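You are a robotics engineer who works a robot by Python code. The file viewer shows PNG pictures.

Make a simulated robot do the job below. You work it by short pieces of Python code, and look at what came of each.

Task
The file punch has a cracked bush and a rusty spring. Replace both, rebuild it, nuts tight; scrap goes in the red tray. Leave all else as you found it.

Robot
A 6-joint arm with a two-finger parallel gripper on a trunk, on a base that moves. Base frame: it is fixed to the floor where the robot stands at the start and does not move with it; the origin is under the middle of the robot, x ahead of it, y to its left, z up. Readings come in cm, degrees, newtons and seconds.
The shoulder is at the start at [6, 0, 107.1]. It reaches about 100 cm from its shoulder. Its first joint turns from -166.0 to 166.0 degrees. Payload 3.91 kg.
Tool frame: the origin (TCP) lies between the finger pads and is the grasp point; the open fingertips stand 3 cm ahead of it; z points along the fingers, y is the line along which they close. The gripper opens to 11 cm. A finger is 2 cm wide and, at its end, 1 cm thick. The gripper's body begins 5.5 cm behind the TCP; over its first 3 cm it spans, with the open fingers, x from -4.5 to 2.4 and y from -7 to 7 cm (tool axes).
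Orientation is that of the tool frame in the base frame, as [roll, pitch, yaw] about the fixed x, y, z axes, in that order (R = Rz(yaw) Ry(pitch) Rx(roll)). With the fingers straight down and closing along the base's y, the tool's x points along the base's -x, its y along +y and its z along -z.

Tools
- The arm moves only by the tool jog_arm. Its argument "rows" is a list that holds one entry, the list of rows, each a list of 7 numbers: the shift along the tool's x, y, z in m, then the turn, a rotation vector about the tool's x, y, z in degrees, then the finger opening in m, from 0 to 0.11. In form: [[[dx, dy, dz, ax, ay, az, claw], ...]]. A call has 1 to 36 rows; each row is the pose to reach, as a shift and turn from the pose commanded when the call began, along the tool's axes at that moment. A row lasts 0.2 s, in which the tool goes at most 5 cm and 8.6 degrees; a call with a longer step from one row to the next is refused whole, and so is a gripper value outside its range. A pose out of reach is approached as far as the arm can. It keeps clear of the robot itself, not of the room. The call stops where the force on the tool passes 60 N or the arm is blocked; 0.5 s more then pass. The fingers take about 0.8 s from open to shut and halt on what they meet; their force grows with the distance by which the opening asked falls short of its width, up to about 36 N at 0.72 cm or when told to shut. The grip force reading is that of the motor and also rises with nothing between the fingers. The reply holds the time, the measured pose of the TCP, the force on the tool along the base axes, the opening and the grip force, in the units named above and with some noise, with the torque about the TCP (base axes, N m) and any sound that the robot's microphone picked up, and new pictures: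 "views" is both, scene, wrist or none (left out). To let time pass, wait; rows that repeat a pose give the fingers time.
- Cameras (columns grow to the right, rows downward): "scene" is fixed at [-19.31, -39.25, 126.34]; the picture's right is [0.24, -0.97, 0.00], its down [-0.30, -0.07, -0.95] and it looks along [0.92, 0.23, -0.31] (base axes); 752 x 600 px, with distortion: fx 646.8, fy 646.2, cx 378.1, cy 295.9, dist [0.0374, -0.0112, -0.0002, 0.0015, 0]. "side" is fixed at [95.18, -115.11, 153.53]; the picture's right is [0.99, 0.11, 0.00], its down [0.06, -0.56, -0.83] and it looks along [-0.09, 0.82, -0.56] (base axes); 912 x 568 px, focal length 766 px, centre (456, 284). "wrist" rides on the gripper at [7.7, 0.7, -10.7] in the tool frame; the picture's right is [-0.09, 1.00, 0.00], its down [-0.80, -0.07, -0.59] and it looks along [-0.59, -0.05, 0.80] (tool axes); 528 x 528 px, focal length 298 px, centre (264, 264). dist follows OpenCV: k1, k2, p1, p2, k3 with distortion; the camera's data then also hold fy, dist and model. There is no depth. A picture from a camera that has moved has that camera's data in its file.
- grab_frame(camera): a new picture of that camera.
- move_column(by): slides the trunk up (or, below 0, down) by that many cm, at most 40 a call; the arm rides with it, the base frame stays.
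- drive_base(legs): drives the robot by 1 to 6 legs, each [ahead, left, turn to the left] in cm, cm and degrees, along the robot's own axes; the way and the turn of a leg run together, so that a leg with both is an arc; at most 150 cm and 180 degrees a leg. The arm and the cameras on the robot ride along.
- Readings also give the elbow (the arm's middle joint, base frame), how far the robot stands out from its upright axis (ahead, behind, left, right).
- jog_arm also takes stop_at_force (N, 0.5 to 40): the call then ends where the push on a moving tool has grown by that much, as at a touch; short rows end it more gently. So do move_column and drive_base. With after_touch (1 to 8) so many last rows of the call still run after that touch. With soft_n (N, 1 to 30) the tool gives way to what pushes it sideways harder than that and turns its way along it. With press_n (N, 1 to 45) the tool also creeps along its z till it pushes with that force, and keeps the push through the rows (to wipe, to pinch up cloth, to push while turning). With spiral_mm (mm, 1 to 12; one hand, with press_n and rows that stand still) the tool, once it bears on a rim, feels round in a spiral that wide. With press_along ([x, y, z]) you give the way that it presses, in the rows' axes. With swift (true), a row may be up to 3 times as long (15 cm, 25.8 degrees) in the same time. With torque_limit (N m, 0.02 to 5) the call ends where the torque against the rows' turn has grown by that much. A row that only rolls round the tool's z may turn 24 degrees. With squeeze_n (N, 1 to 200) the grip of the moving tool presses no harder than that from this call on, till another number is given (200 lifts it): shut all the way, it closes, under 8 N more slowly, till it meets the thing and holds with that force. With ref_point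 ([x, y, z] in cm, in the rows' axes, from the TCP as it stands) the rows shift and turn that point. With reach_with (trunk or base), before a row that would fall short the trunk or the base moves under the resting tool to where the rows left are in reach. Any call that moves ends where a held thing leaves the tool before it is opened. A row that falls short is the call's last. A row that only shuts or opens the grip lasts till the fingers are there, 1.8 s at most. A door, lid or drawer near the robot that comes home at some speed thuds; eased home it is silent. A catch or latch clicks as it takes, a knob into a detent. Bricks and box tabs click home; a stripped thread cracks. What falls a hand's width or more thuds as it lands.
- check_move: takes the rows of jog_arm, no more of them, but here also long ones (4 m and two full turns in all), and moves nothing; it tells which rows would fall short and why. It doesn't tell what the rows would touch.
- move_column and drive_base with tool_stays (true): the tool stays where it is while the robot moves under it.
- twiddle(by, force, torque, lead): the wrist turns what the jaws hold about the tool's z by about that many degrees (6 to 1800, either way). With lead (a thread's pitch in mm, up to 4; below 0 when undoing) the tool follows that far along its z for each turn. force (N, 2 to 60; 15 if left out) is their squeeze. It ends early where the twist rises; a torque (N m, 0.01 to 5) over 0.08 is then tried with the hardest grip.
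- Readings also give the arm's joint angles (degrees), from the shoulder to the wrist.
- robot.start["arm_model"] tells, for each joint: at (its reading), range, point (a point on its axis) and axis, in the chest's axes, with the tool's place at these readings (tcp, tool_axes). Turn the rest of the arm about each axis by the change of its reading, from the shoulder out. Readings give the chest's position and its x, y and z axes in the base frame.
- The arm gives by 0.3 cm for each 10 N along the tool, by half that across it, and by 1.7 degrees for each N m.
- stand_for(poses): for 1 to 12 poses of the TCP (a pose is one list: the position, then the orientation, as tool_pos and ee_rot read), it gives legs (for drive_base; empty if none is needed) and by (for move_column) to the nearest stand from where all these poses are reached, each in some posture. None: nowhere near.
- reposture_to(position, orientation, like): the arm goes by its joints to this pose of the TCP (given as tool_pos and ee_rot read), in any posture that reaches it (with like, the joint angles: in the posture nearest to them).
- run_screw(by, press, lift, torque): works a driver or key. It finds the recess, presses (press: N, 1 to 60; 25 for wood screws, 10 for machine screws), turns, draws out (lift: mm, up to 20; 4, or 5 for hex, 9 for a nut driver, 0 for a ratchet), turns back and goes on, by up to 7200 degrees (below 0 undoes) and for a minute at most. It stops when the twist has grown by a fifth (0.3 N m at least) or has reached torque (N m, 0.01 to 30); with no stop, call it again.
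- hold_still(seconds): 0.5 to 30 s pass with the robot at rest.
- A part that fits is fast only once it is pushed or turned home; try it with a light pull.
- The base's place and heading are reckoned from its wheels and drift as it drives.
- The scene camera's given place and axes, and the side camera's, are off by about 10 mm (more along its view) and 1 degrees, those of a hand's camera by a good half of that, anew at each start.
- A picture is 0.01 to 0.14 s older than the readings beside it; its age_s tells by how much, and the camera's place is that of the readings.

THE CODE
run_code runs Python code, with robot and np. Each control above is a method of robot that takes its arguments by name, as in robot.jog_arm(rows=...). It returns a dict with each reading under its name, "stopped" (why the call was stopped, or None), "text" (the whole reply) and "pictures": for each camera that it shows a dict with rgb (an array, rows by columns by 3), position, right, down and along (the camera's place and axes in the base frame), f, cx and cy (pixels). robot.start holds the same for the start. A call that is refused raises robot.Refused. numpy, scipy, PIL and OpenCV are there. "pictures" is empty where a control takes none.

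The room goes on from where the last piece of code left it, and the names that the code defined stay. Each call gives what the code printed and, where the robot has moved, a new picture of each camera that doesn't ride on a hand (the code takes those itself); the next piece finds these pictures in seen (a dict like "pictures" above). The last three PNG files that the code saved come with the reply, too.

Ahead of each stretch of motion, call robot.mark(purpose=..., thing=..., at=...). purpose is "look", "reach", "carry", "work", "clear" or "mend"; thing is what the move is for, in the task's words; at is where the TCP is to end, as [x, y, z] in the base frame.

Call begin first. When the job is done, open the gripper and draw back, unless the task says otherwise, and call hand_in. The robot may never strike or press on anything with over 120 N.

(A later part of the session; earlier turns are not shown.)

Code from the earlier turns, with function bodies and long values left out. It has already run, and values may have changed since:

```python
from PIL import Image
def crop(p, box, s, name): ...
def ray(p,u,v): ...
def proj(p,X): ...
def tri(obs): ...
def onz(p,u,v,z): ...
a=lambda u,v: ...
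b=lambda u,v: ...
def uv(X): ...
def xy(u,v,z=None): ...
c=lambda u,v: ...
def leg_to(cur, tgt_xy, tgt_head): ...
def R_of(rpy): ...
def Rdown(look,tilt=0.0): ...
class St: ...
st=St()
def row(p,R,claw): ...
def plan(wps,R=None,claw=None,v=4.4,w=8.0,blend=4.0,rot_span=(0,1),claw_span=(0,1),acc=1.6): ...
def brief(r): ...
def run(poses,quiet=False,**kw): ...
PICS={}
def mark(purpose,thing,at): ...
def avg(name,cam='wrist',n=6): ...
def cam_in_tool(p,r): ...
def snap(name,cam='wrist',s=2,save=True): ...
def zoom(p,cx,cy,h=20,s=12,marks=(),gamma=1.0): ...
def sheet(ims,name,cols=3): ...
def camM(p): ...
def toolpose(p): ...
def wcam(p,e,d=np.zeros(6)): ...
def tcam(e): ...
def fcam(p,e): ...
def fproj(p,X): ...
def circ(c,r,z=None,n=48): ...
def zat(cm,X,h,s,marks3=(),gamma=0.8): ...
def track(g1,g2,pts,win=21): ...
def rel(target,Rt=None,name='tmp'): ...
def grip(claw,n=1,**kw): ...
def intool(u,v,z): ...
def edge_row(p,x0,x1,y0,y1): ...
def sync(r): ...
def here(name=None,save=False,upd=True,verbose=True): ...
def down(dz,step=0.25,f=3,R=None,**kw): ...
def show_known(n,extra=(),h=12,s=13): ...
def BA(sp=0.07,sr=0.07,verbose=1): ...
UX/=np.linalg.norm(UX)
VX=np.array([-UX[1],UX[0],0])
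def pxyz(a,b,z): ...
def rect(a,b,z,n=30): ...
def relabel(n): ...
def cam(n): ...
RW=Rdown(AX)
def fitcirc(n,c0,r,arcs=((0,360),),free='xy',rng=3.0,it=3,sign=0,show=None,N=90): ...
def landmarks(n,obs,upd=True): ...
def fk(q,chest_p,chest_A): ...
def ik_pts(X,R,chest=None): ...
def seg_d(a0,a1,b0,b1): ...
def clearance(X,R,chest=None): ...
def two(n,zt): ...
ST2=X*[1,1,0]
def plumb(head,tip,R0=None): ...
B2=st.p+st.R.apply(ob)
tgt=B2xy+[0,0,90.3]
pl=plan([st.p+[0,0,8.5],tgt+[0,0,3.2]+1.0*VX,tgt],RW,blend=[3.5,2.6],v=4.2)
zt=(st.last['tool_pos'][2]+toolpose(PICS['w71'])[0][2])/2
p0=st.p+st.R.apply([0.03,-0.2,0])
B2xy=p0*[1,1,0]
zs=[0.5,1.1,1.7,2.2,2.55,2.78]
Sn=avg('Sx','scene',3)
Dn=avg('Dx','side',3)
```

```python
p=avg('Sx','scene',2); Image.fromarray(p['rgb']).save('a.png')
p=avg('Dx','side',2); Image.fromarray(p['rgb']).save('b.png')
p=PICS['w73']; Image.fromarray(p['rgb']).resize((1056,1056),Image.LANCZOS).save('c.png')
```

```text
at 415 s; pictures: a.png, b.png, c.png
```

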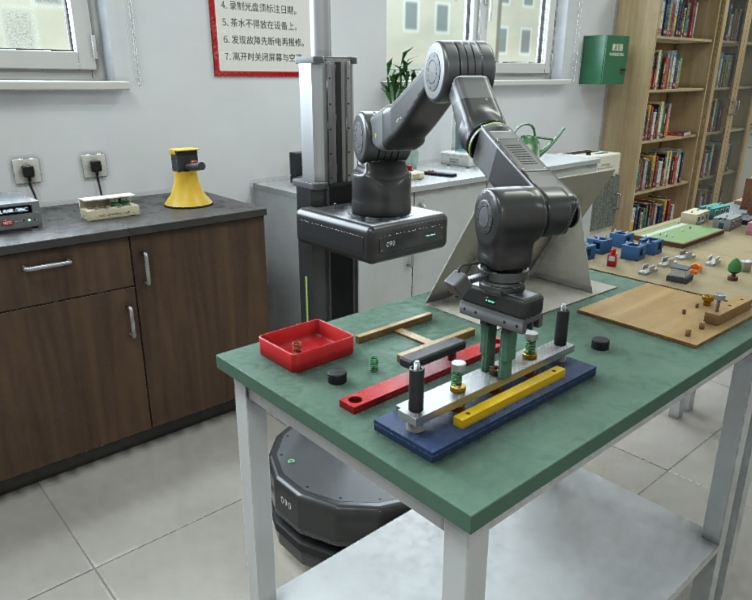

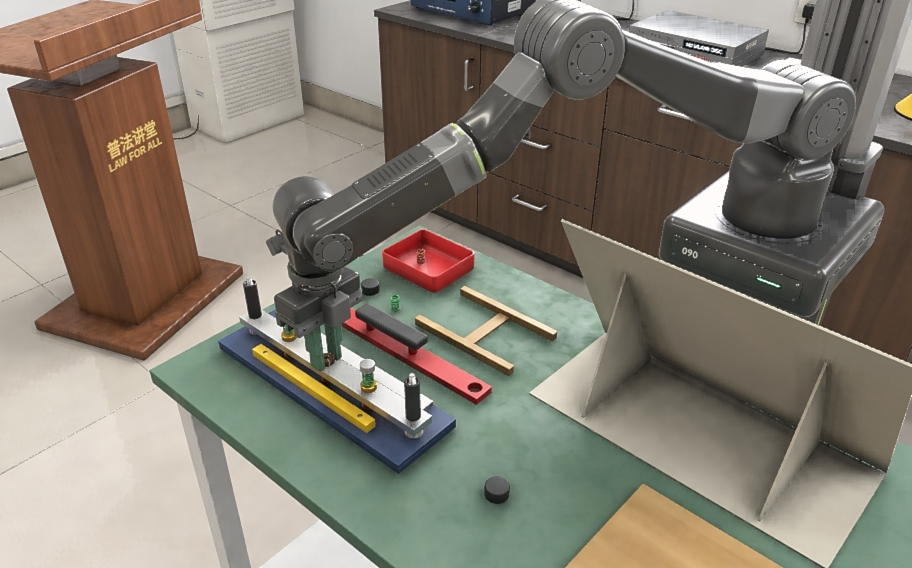

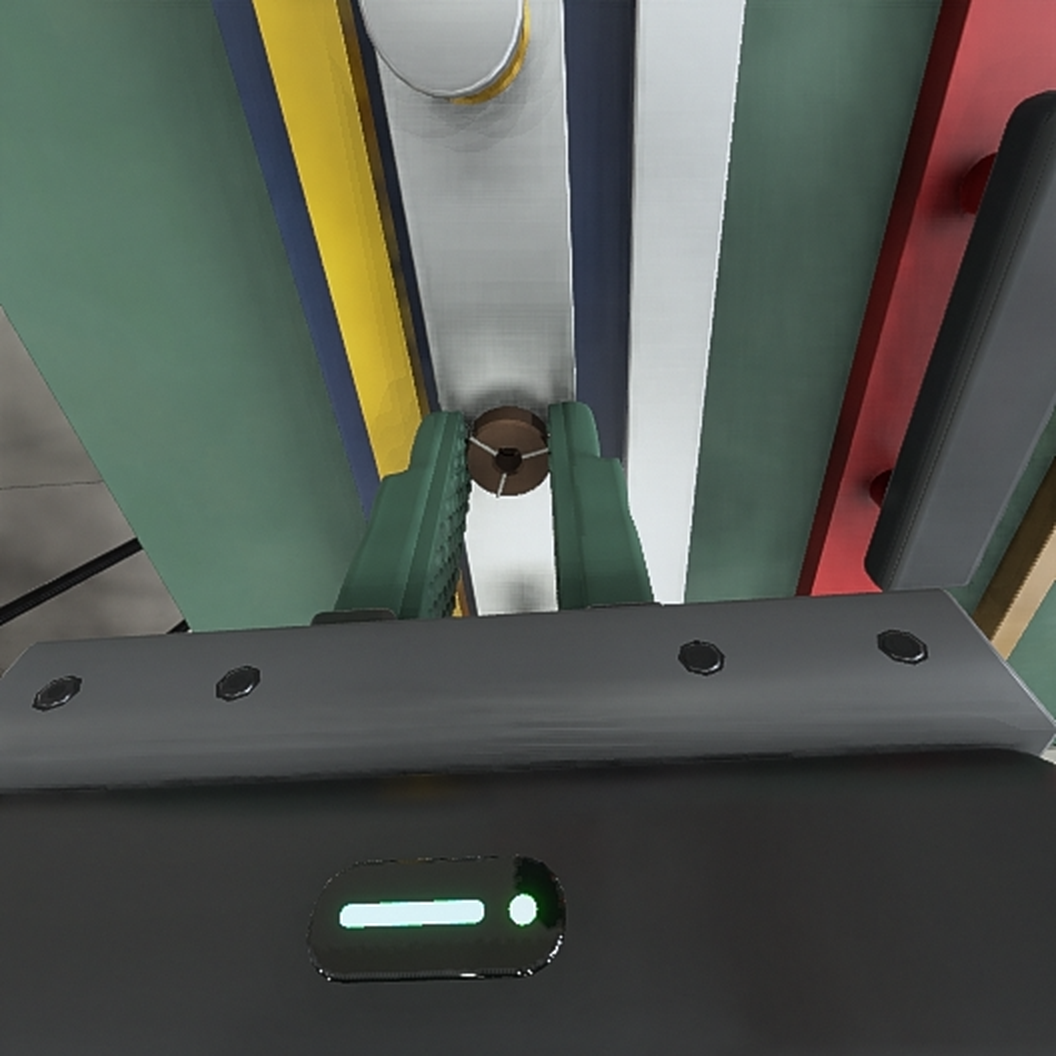

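```python
BUSH_SEAT=st.p+0.06*VX
mark('carry','cracked bush',xy(14,48.4,85.2))
p0=st.p.copy()
poses=[(p0+0.06*VX+[0,0,dz],RW,0) for dz in (0.15,0.4,0.7,1.1,1.5,2.0,2.5,3.0)]
r=run(poses,stop_at_force=7)
here('w74'); avg('w74',n=4)
Image.fromarray(PICS['w74']['rgb']).resize((1056,1056),Image.LANCZOS).save('a.png')
sheet([zoom(PICS['w73'],254,225,45,9,gamma=0.8),zoom(PICS['w74'],254,215,45,9,gamma=0.8)],'b.png',2)
```

```text
t 417.4 uvz [22.58  16.121 90.66 ] rot [-179.7, 0.1, 146.5] F [0.7, -0.2, -0.8] M [0.0, 0.04, 0.0] open 2.02 grip 28.1 stop: None {"joints allow a turn about the tool's z of": [280.0, -50.0], 'stops so far': 1}
pic [22.707 16.167 90.685] read [22.58  16.121 90.66 ] cmd [22.584 16.111 90.716] rot err [-0.212  0.029  0.025]
at 417 s; pictures: scene, side, a.png, b.png
```

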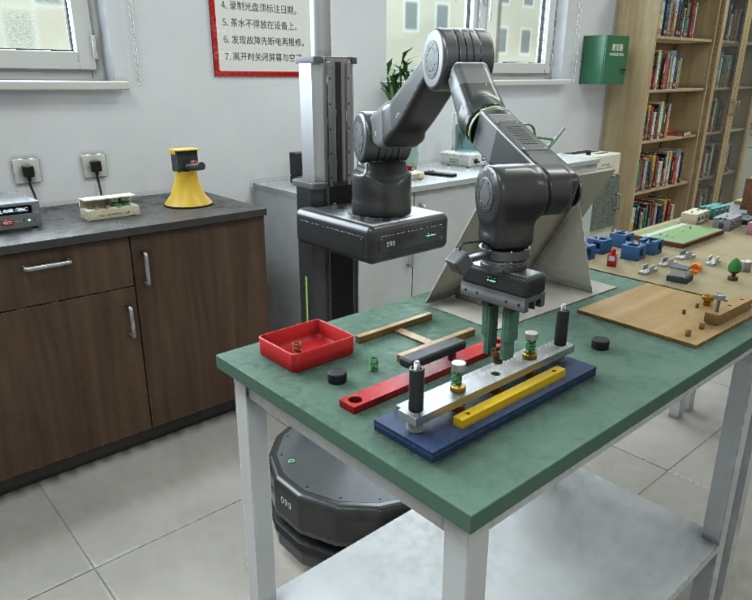

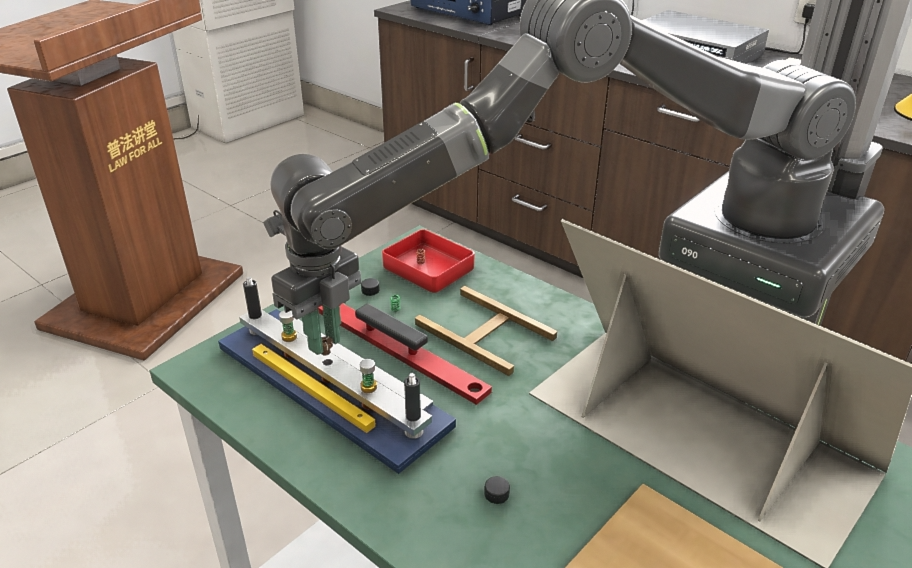

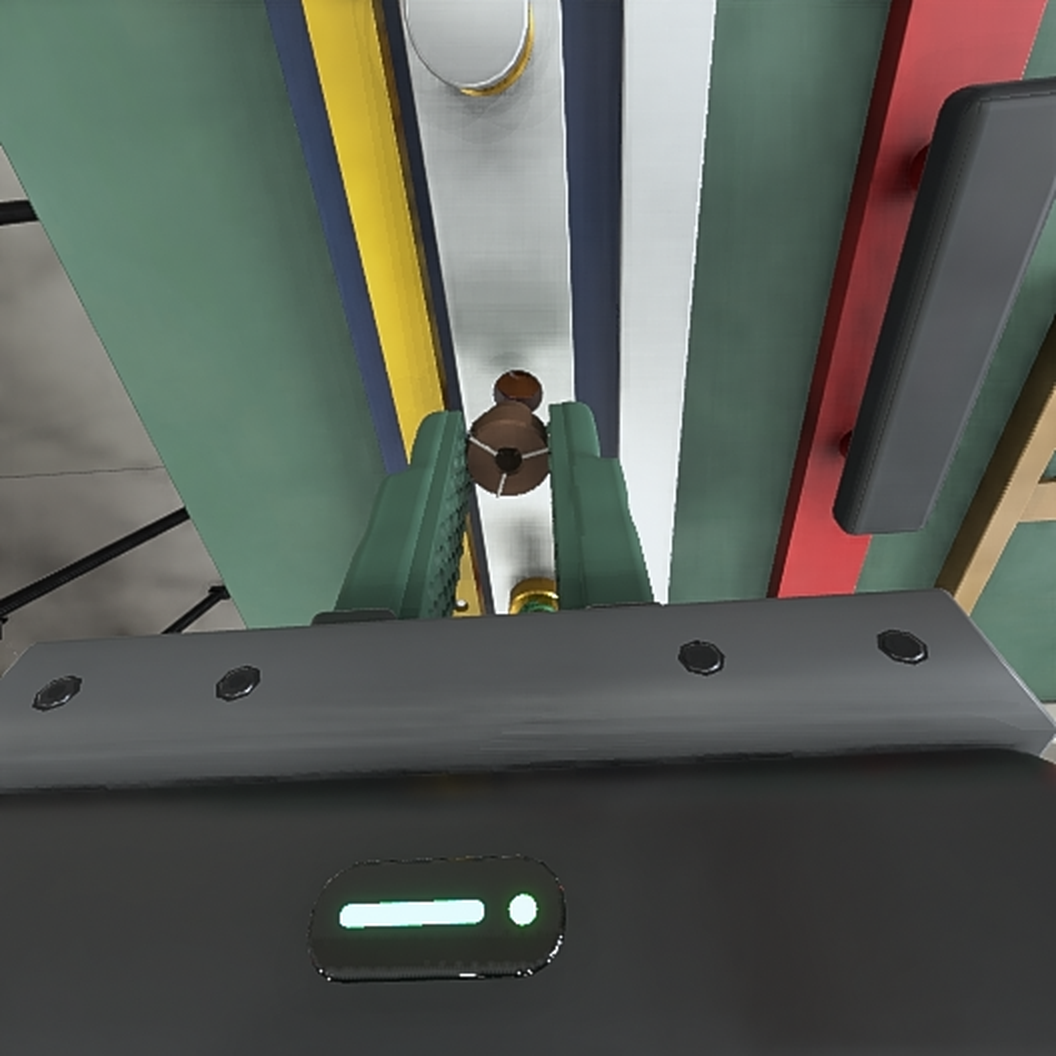

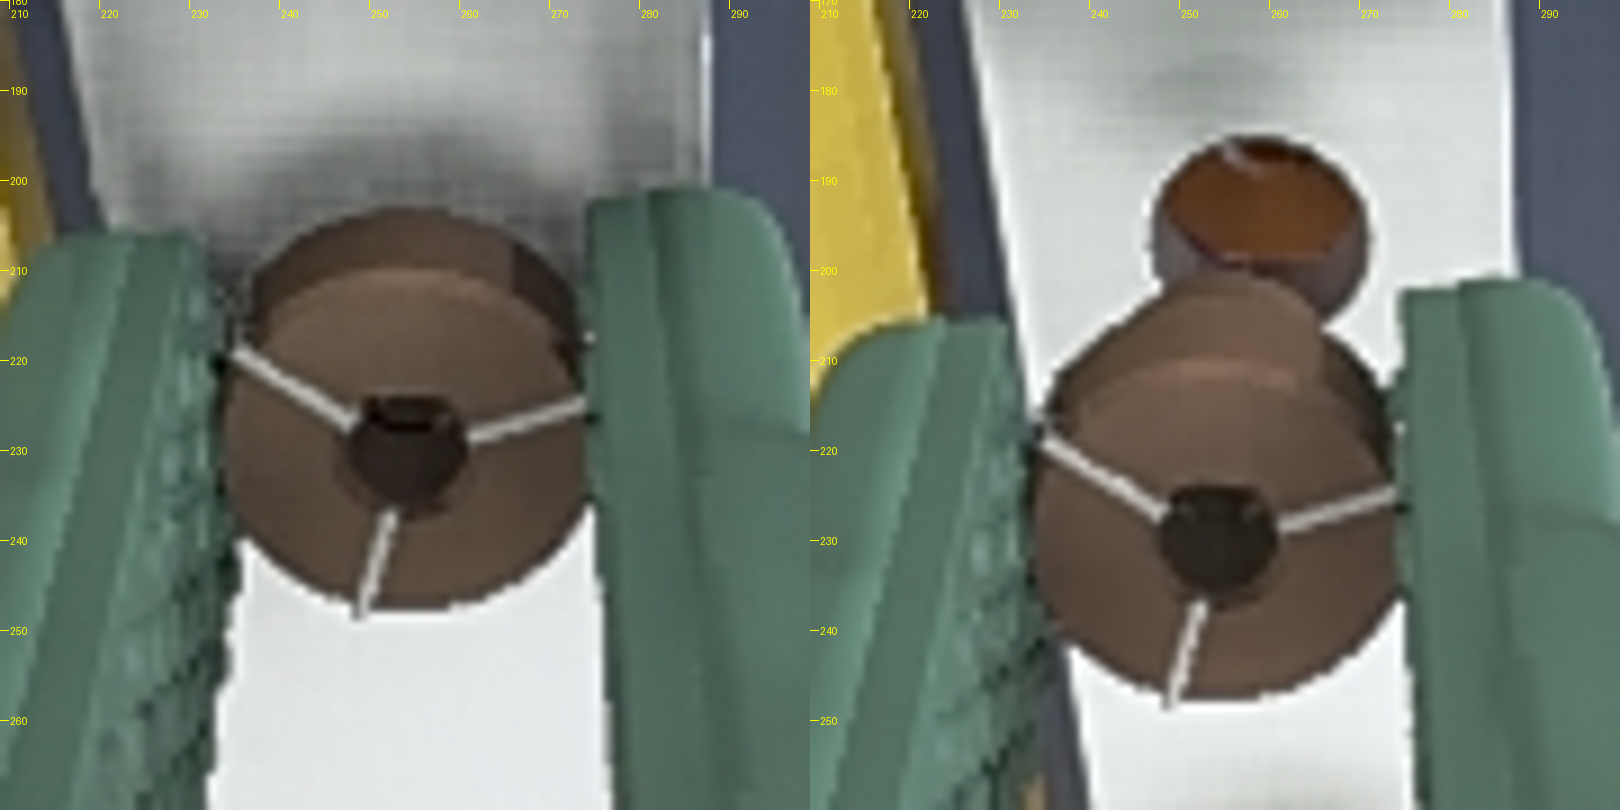

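```python
sh=[]
print('hole',fitcirc('w74',intool(258.5,196,6.05),0.7,arcs=((-110,110),),free='xyr',show=sh))
print('flange top',fitcirc('w74',intool(254.2,228.7,2.25),1.05,arcs=((130,230),(-40,40)),free='xyr',show=sh))
print('flange top z',fitcirc('w74',intool(254.2,228.7,2.25),1.05,arcs=((130,230),(-40,40)),free='xyz'))
for z in (3.6,3.8,4.0,4.2,4.4): print(z,intool(255,200.8,z))
avg('Sx','scene',6); avg('Dx','side',6)
X=st.p-[0,0,4]
sh.append(zat(cam('Sx'),X,34,10)); sh.append(zat(cam('Dx'),X,34,10))
sheet(sh,'a.png',2)
HOLE_CMD=st.p.copy(); print(uv(HOLE_CMD))
```

```text
hole (array([-0.042,  0.195,  6.05 ]), np.float64(0.7308163732830563), 0.08697611714622108)
flange top (array([-0.079, -0.001,  2.25 ]), np.float64(1.0805789921089926), 0.019464481526555395)
flange top z (array([0.13 , 0.029, 1.886]), 1.05, 0.019464438970754706)
3.6 [0.841 0.104 3.6  ]
3.8 [0.75 0.09 3.8 ]
4.0 [0.659 0.076 4.   ]
4.2 [0.568 0.062 4.2  ]
4.4 [0.477 0.049 4.4  ]
[22.599 16.119 90.705]
at 417 s; pictures: a.png
```

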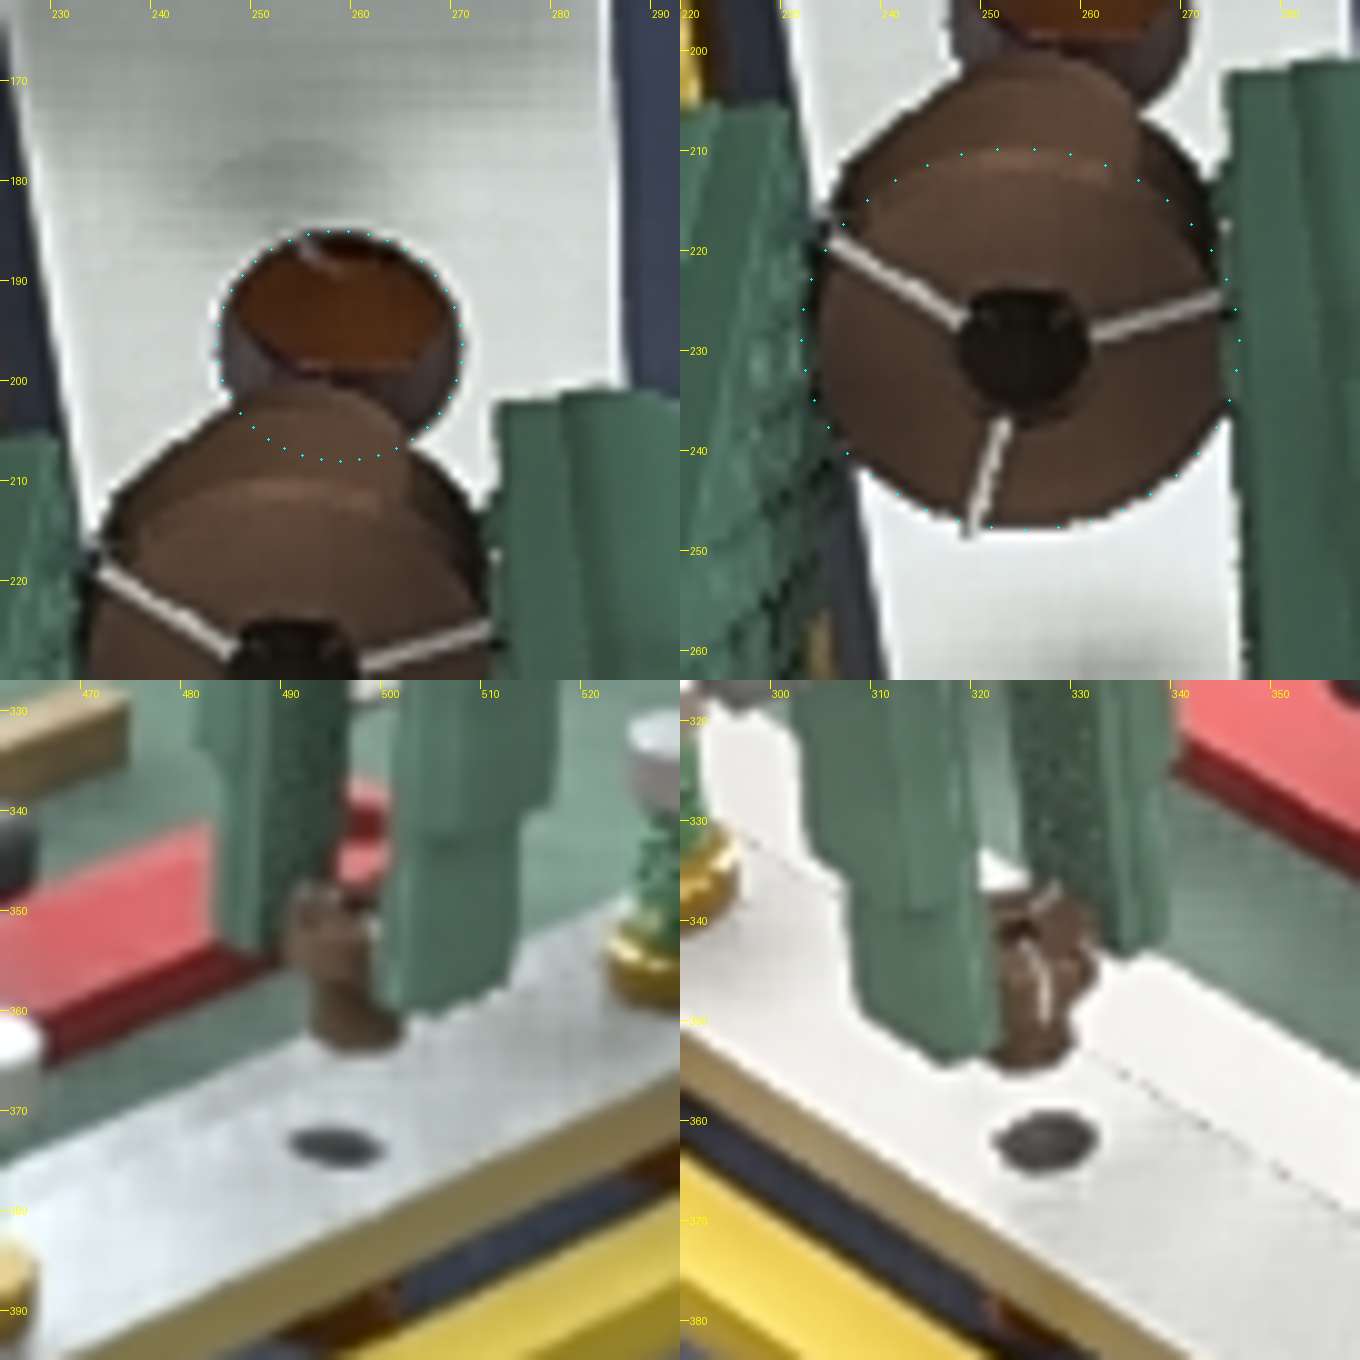

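```python
T=xy(13.8,48.4,85.3)
poses=plan([xy(22.5,17,94.0),xy(13.8,48.4,93.0),T],RW,blend=[3,6])
print(len(poses),robot.check_move(rows=[[row(*q) for q in poses]])['text'][:300])
mark('carry','cracked bush',T-[0,0,0.9])
r=run(poses)
here('w75')
Image.fromarray(PICS['w75']['rgb']).resize((1056,1056),Image.LANCZOS).save('a.png')
```

```text
12 every row is in reach
t 420.2 uvz [13.925 48.449 85.01 ] rot [180.0, 0.1, 146.5] F [-0.8, 0.6, -0.9] M [0.0, 0.01, 0.01] open 2.02 grip 28.3 stop: None {"joints allow a turn about the tool's z of": [310.0, -30.0], 'stops so far': 1}
pic [14.186 48.443 84.952] read [13.925 48.449 85.01 ] cmd [13.8 48.4 85.3] rot err [0.022 0.057 0.089]
at 420 s; pictures: scene, side, a.png
```

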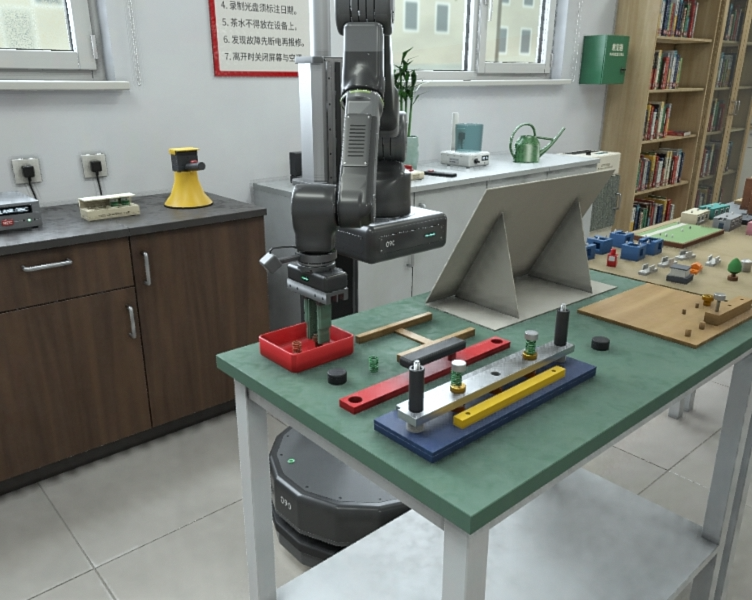

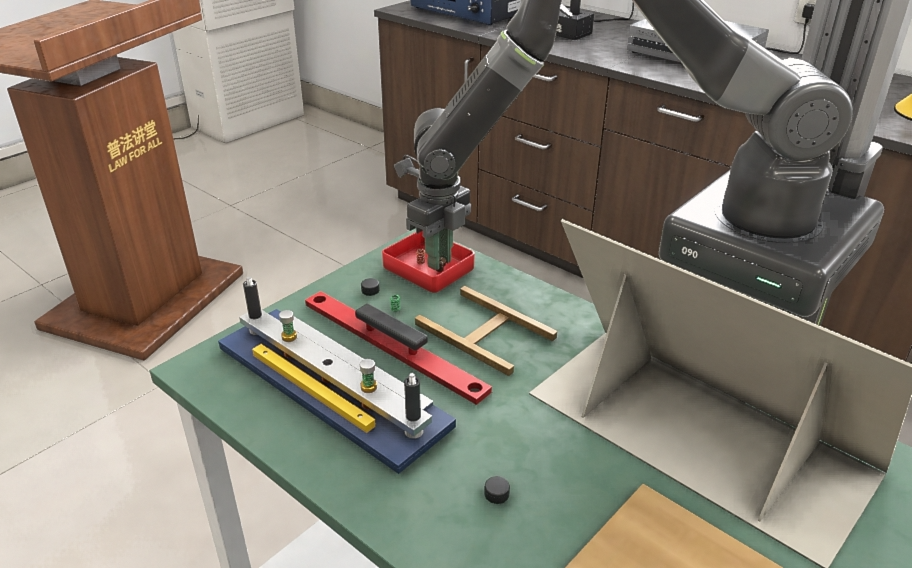

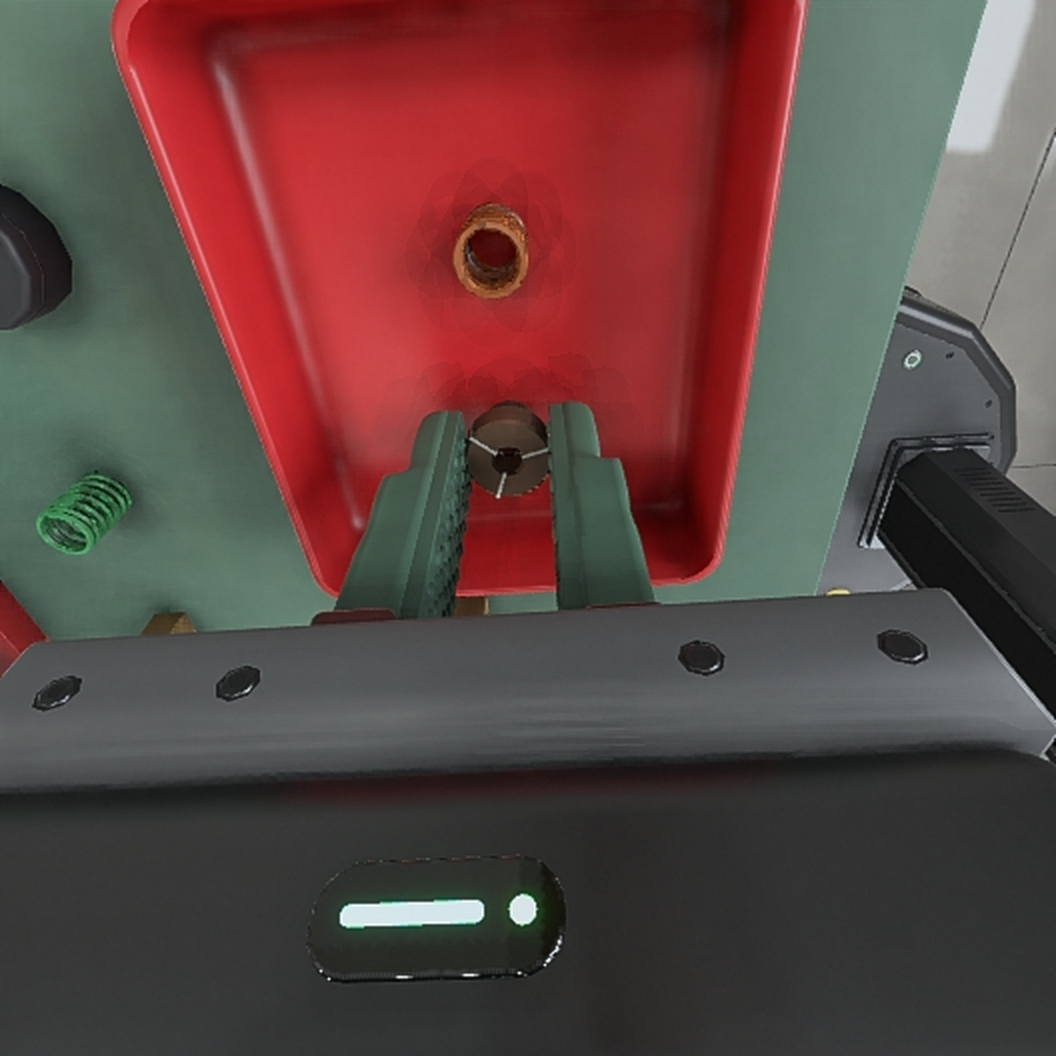

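```python
r=down(1.3,step=0.2,f=2.5)
here('w76')
avg('Sx','scene',8)
NBX=xy(88.3,14.3,82.7)
sheet([zat(cam('Sx'),NBX,40,12,[NBX]),zoom(PICS['w76'],254,225,40,12)],'a.png',2)
for z in (92,88,85): print(z,clearance(xy(88,14.3,z),RW))
```

```text
t 421.5 uvz [13.854 48.534 84.55 ] rot [180.0, 0.1, 146.5] F [0.7, 0.4, -0.1] M [-0.04, -0.01, 0.01] open 2.02 grip 28.4 stop: stopped in row 4: the force on the tool changed by as much as was asked; the commanded pose now lies on the row's line, as far along as the tool got {"joints allow a turn about the tool's z of": [310.0, -30.0], 'stops so far': 1, 'stopped in row 4': "the force on the tool changed by as much as was asked; the commanded pose now lies on the row's line, as far along as the tool got"}
pic [13.942 48.477 84.677] read [13.854 48.534 84.55 ] cmd [13.854 48.534 84.55 ] rot err [0.014 0.144 0.041]
92 (np.float64(8.2), np.float64(0.0), np.float64(32.5))
88 (np.float64(5.5), np.float64(0.0), np.float64(32.2))
85 (np.float64(3.4), np.float64(0.0), np.float64(31.4))
at 421 s; pictures: scene, side, a.png
```

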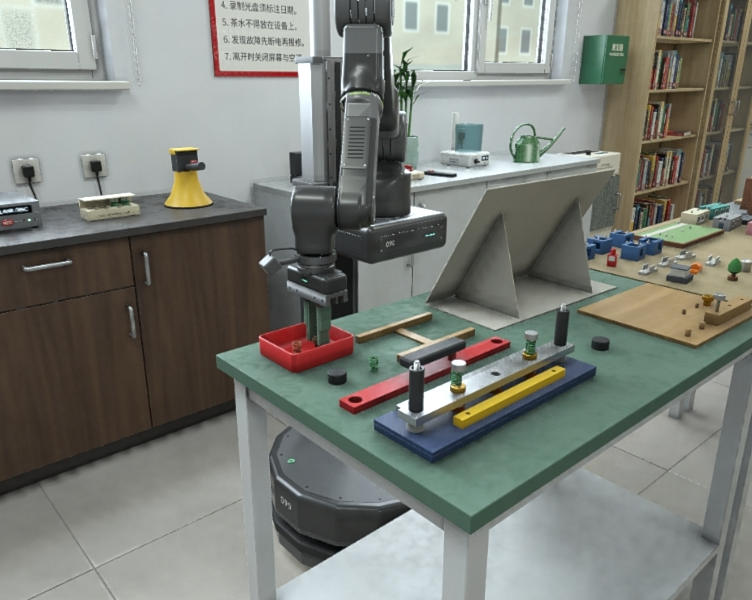

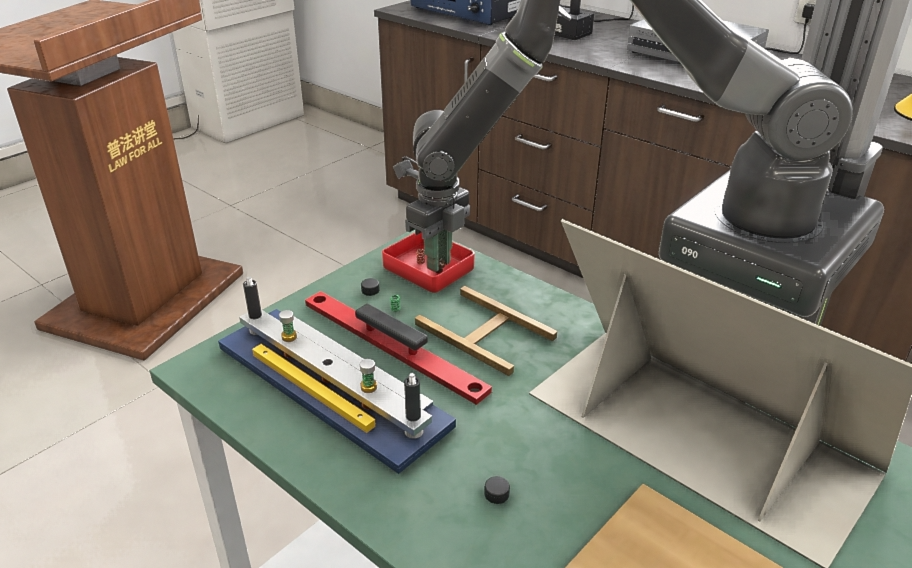

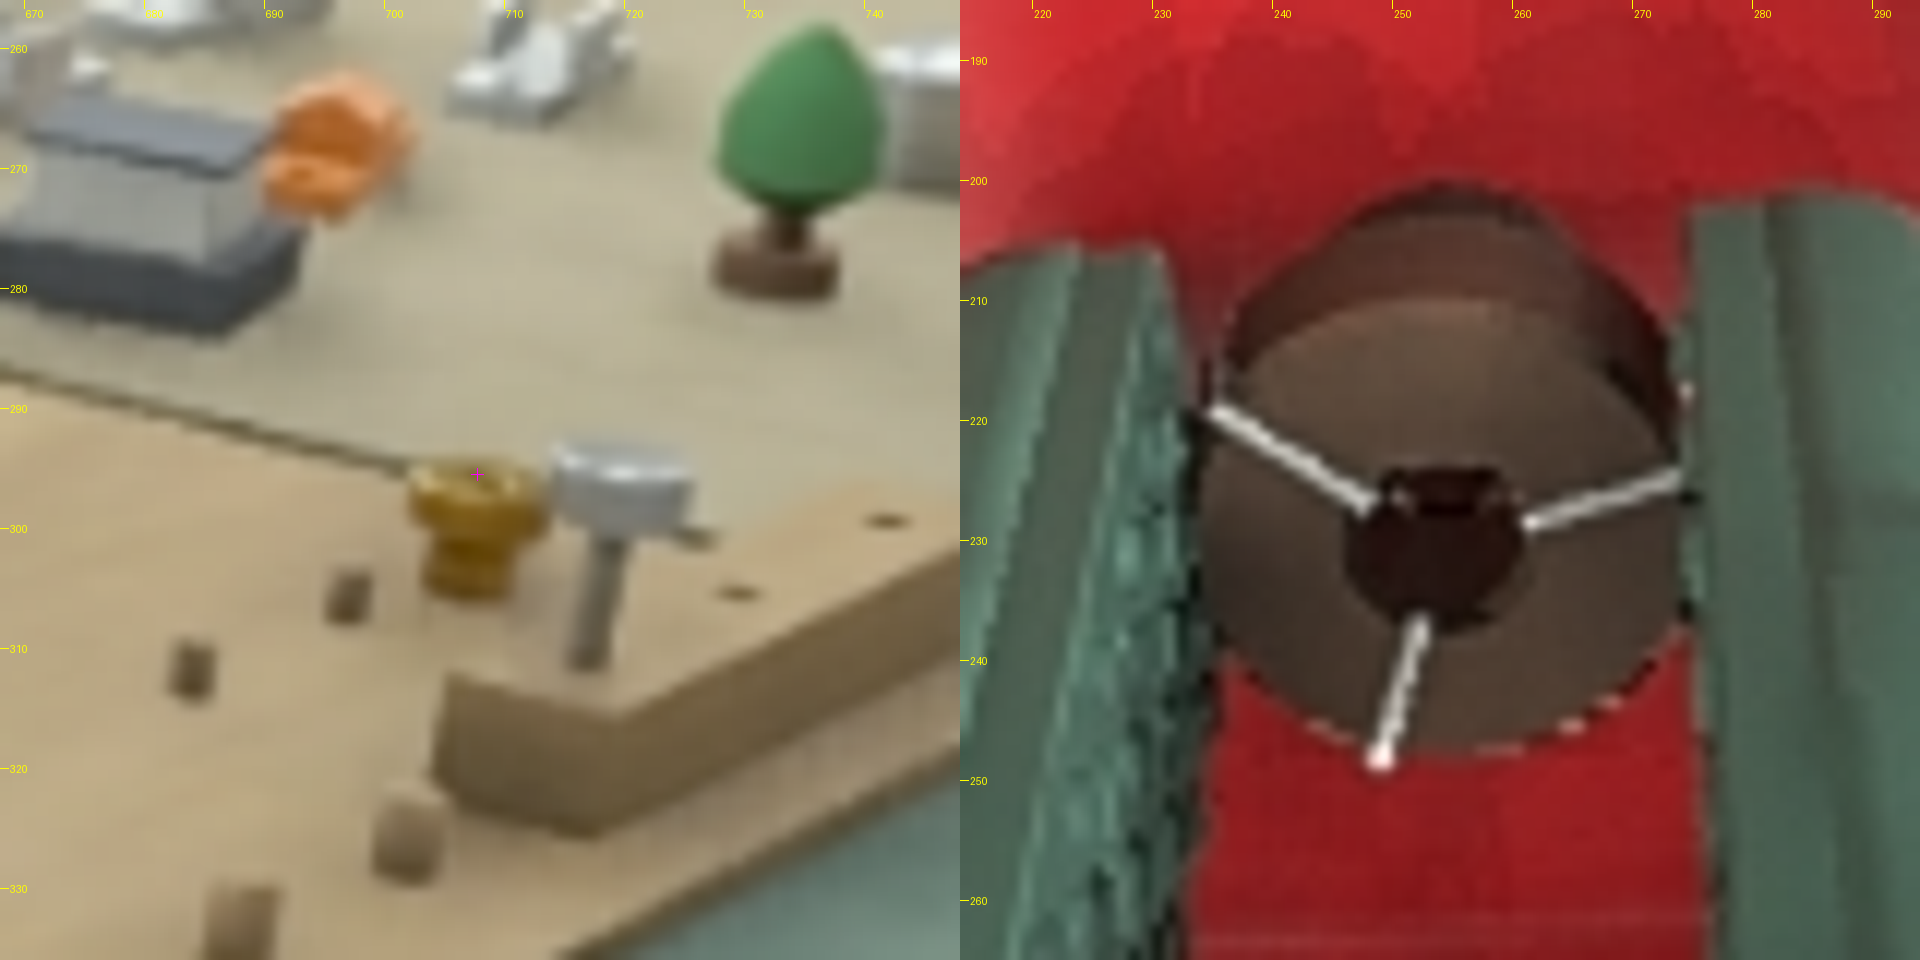

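```python
mark('clear','cracked bush',st.p+[0,0,6])
r=grip(3.8)
HOV=xy(87.8,14.3,89.5)
p0=st.p.copy()
poses=plan([p0+[0,0,9],xy(29,19,99),xy(48,16,99),xy(87.8,14.3,94.5),HOV],RW,claw=3.8,blend=[4,9,8,4])
print(len(poses),[clearance(q[0],q[1])[0] for q in poses])
print([tuple(uv(q[0]).round(1)) for q in poses])
print(robot.check_move(rows=[[row(*q) for q in poses]])['text'][:300])
```

```text
t 422.0 uvz [13.832 48.531 84.56 ] rot [180.0, 0.1, 146.5] F [0.9, 0.4, 0.1] M [0.02, -0.04, 0.03] open 3.83 grip 0.1 stop: None {'mean force': [0.09, 0.27, -0.56], "joints allow a turn about the tool's z of": [310.0, -30.0], 'stops so far': 1}
27 [np.float64(21.1), np.float64(21.6), np.float64(22.5), np.float64(21.4), np.float64(19.4), np.float64(17.8), np.float64(16.8), np.float64(16.3), np.float64(16.3), np.float64(16.3), np.float64(16.2), np.float64(16.4), np.float64(16.6), np.float64(16.8), np.float64(16.7), np.float64(16.5), np.float64(16.2), np.float64(15.7), np.float64(15.2), np.float64(14.5), np.float64(13.8), np.float64(13.0), np.float64(12.1), np.float64(11.0), np.float64(8.8), np.float64(7.2), np.float64(6.6)]
[(np.float64(13.9), np.float64(48.5), np.float64(85.4)), (np.float64(13.9), np.float64(48.5), np.float64(87.8)), (np.float64(14.0), np.float64(48.2), np.float64(91.6)), (np.float64(15.4), np.float64(45.5), np.float64(94.1)), (np.float64(17.4), np.float64(41.7), np.float64(94.8)), (np.float64(19.3), np.float64(38.0), np.float64(95.5)), (np.float64(21.2), np.float64(34.3), np.float64(96.2)), (np.float64(23.1), np.float64(30.6), np.float64(96.9)), (np.float64(25.0), np.float64(26.8), np.float64(97.6)), (np.float64(27.3), np.float64(23.4), np.float64(98.2)), (np.float64(30.4), np.float64(20.5), np.float64(98.7)), (np.float64(34.1), np.float64(18.6), np.float64(98.9)),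 (np.float64(38.2), np.float64(17.5), np.float64(99.0)), (np.float64(42.4), np.float64(16.9), np.float64(99.0)), (np.float64(46.6), np.float64(16.4), np.float64(98.8)), (np.float64(50.8), np.float64(16.0), np.float64(98.6)), (np.float64(55.0), np.float64(15.7), np.float64(98.2)), (np.float64(59.3), np.float64(15.5), np.float64(97.7)), (np.float64(63.5), np.float64(15.3), np.float64(97.3)), (np.float64(67.7), np.float64(15.2), np.float64(96.8)), (np.float64(71.9), np.float64(15.0), np.float64(96.3)), (np.float64(76.1), np.float64(14.8), np.float64(95.8)), (np.float64(80.3), np.float64(14.6), np.float64(95.3)), (np.float64(84.5), np.float64(14.4), np.float64(94.8)), (np.float64(87.4), np.float64(14.3), np.float64(92.7)), (np.float64(87.8), np.float64(14.3), np.float64(90.4)), (np.float64(87.8), np.float64(14.3), np.float64(89.5))]
every row is in reach
at 422 s; pictures: scene, side
```

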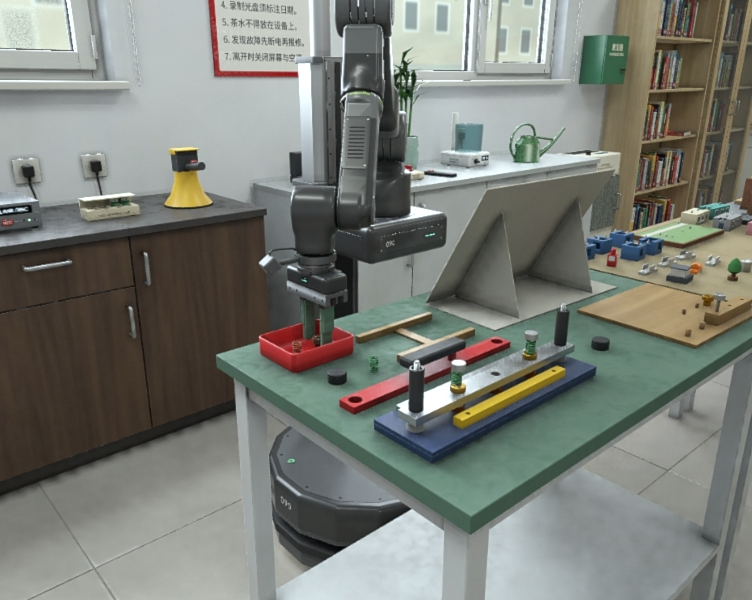

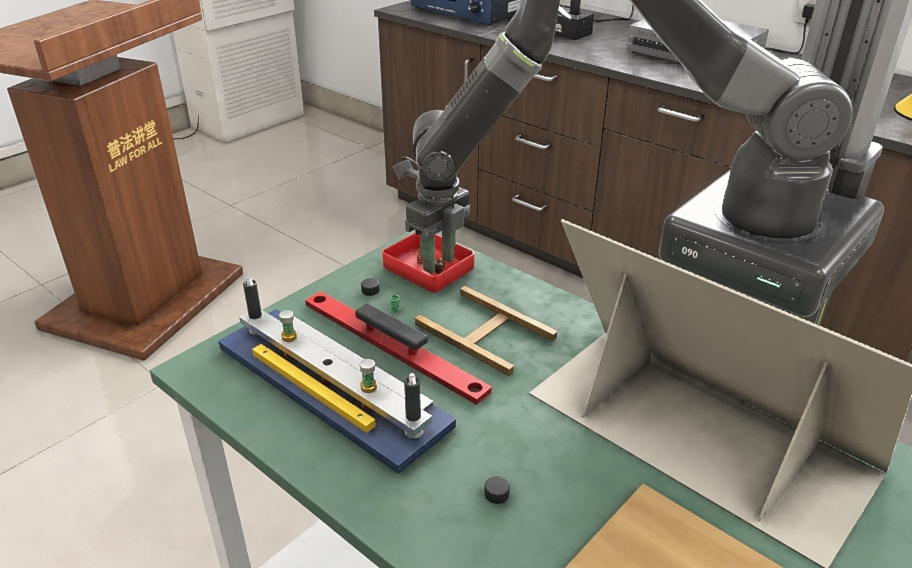

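```python
mark('reach','new bush',xy(87.8,14.3,84.9))
r=run(poses)
here('w77'); avg('w77',n=4)
Image.fromarray(PICS['w77']['rgb']).resize((1056,1056),Image.LANCZOS).save('a.png')
```

```text
t 428.5 uvz [87.71  14.082 89.42 ] rot [180.0, 0.0, 146.5] F [-0.3, 0.2, 0.1] M [0.02, -0.02, -0.01] open 3.83 grip 0.0 stop: None {"joints allow a turn about the tool's z of": [230.0, -110.0], 'stops so far': 1}
pic [87.829 14.035 89.509] read [87.71  14.082 89.42 ] cmd [87.8 14.3 89.5] rot err [0.066 0.054 0.08 ]
at 429 s; pictures: scene, side, a.png
```

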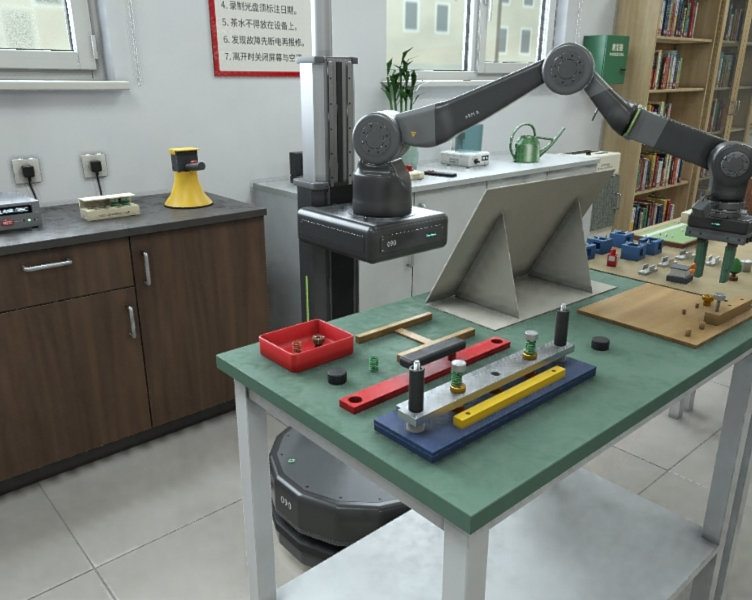

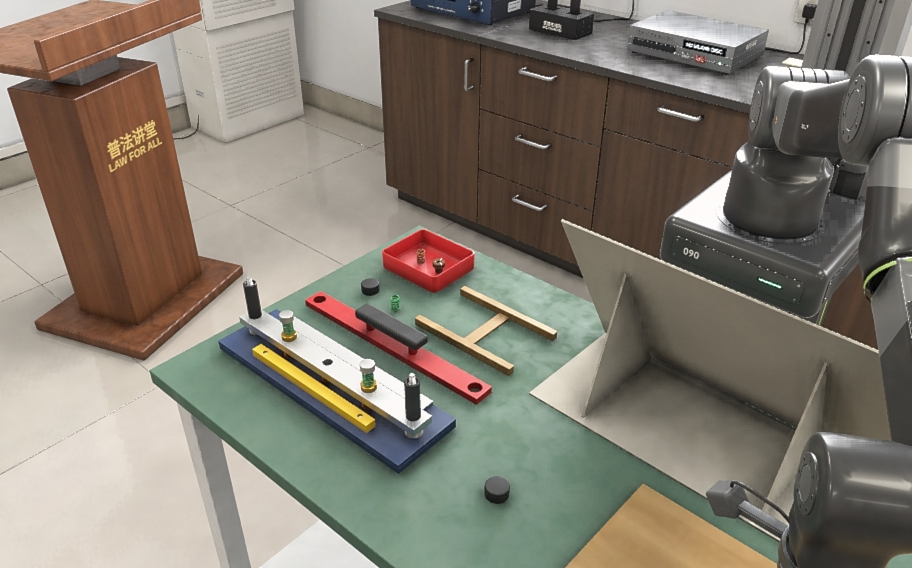

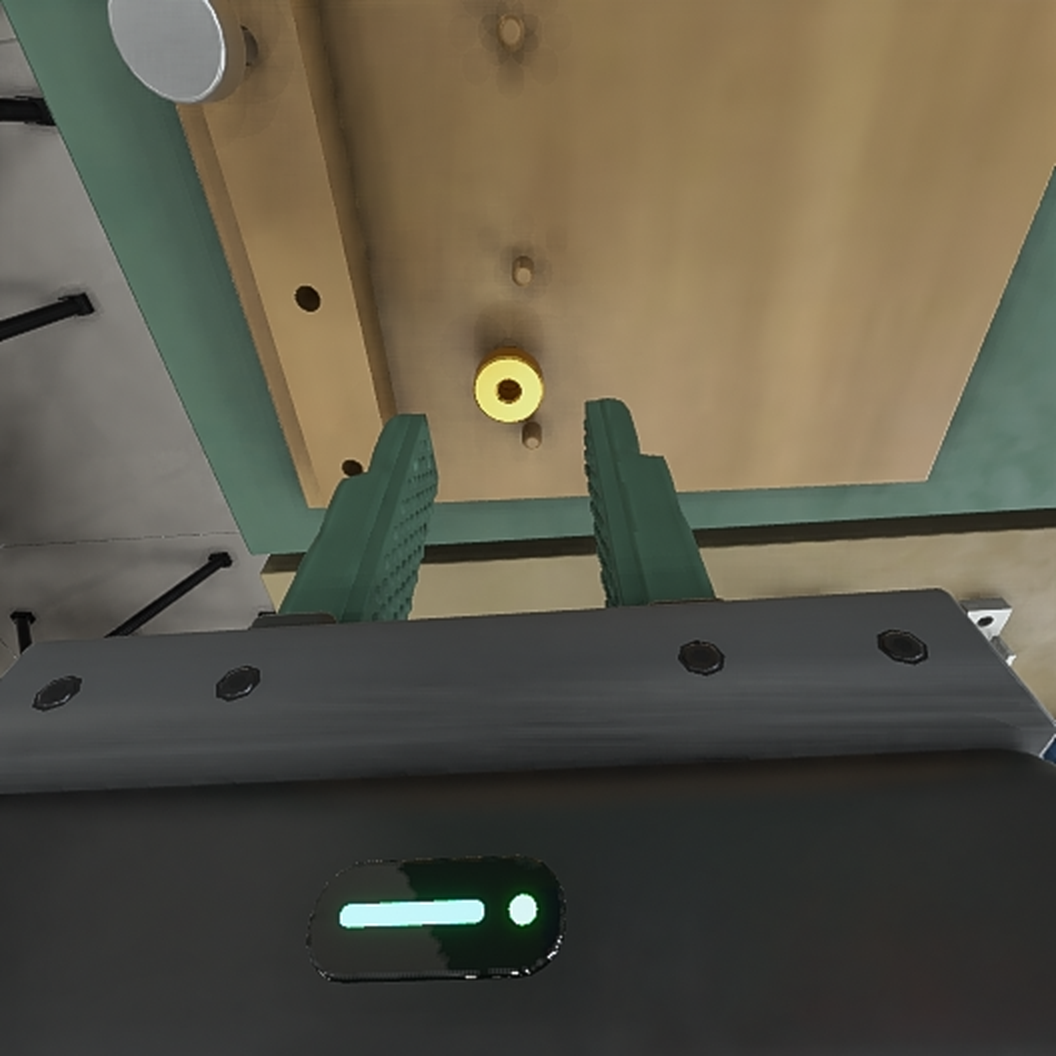

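```python
sh=[]
for z in (6.8,7.0,7.2):
    print(z,fitcirc('w77',intool(254.3,194,z),1.05,free='xyr',sign=-1,show=sh if z==7.0 else None))
print('r fixed',fitcirc('w77',intool(254.3,194,7.0),1.075,free='xyz',sign=-1))
avg('Sx','scene',8)
sh.append(zoom(PICS['Sx'],710,290,34,10))
sh.append(zoom(PICS['w77'],256,194,34,10,gamma=0.8))
sheet(sh,'a.png',2)
for px in ((261.5,137),(266,220),(255,16)): print('peg',uv(st.p+RW.apply(intool(*px,8.0))))
print('rack holes',[uv(st.p+RW.apply(intool(*px,st.p[2]-82.97))) for px in ((154,149),(176,234))])
```

```text
6.8 (array([-0.276, -0.124,  6.8  ]), np.float64(1.032320268011789), 0.09761386700487923)
7.0 (array([-0.363, -0.137,  7.   ]), np.float64(1.0442547967148796), 0.09721181394042)
7.2 (array([-0.451, -0.152,  7.2  ]), np.float64(1.0559226339814263), 0.09873950565141475)
r fixed (array([-0.588, -0.173,  7.517]), 1.075, 0.09779133735735249)
peg [84.934 14.749 81.488]
peg [90.442 14.695 81.488]
peg [79.426 14.807 81.488]
rack holes [array([84.837,  8.776, 82.97 ]), array([90.318,  8.696, 82.97 ])]
at 429 s; pictures: a.png
```

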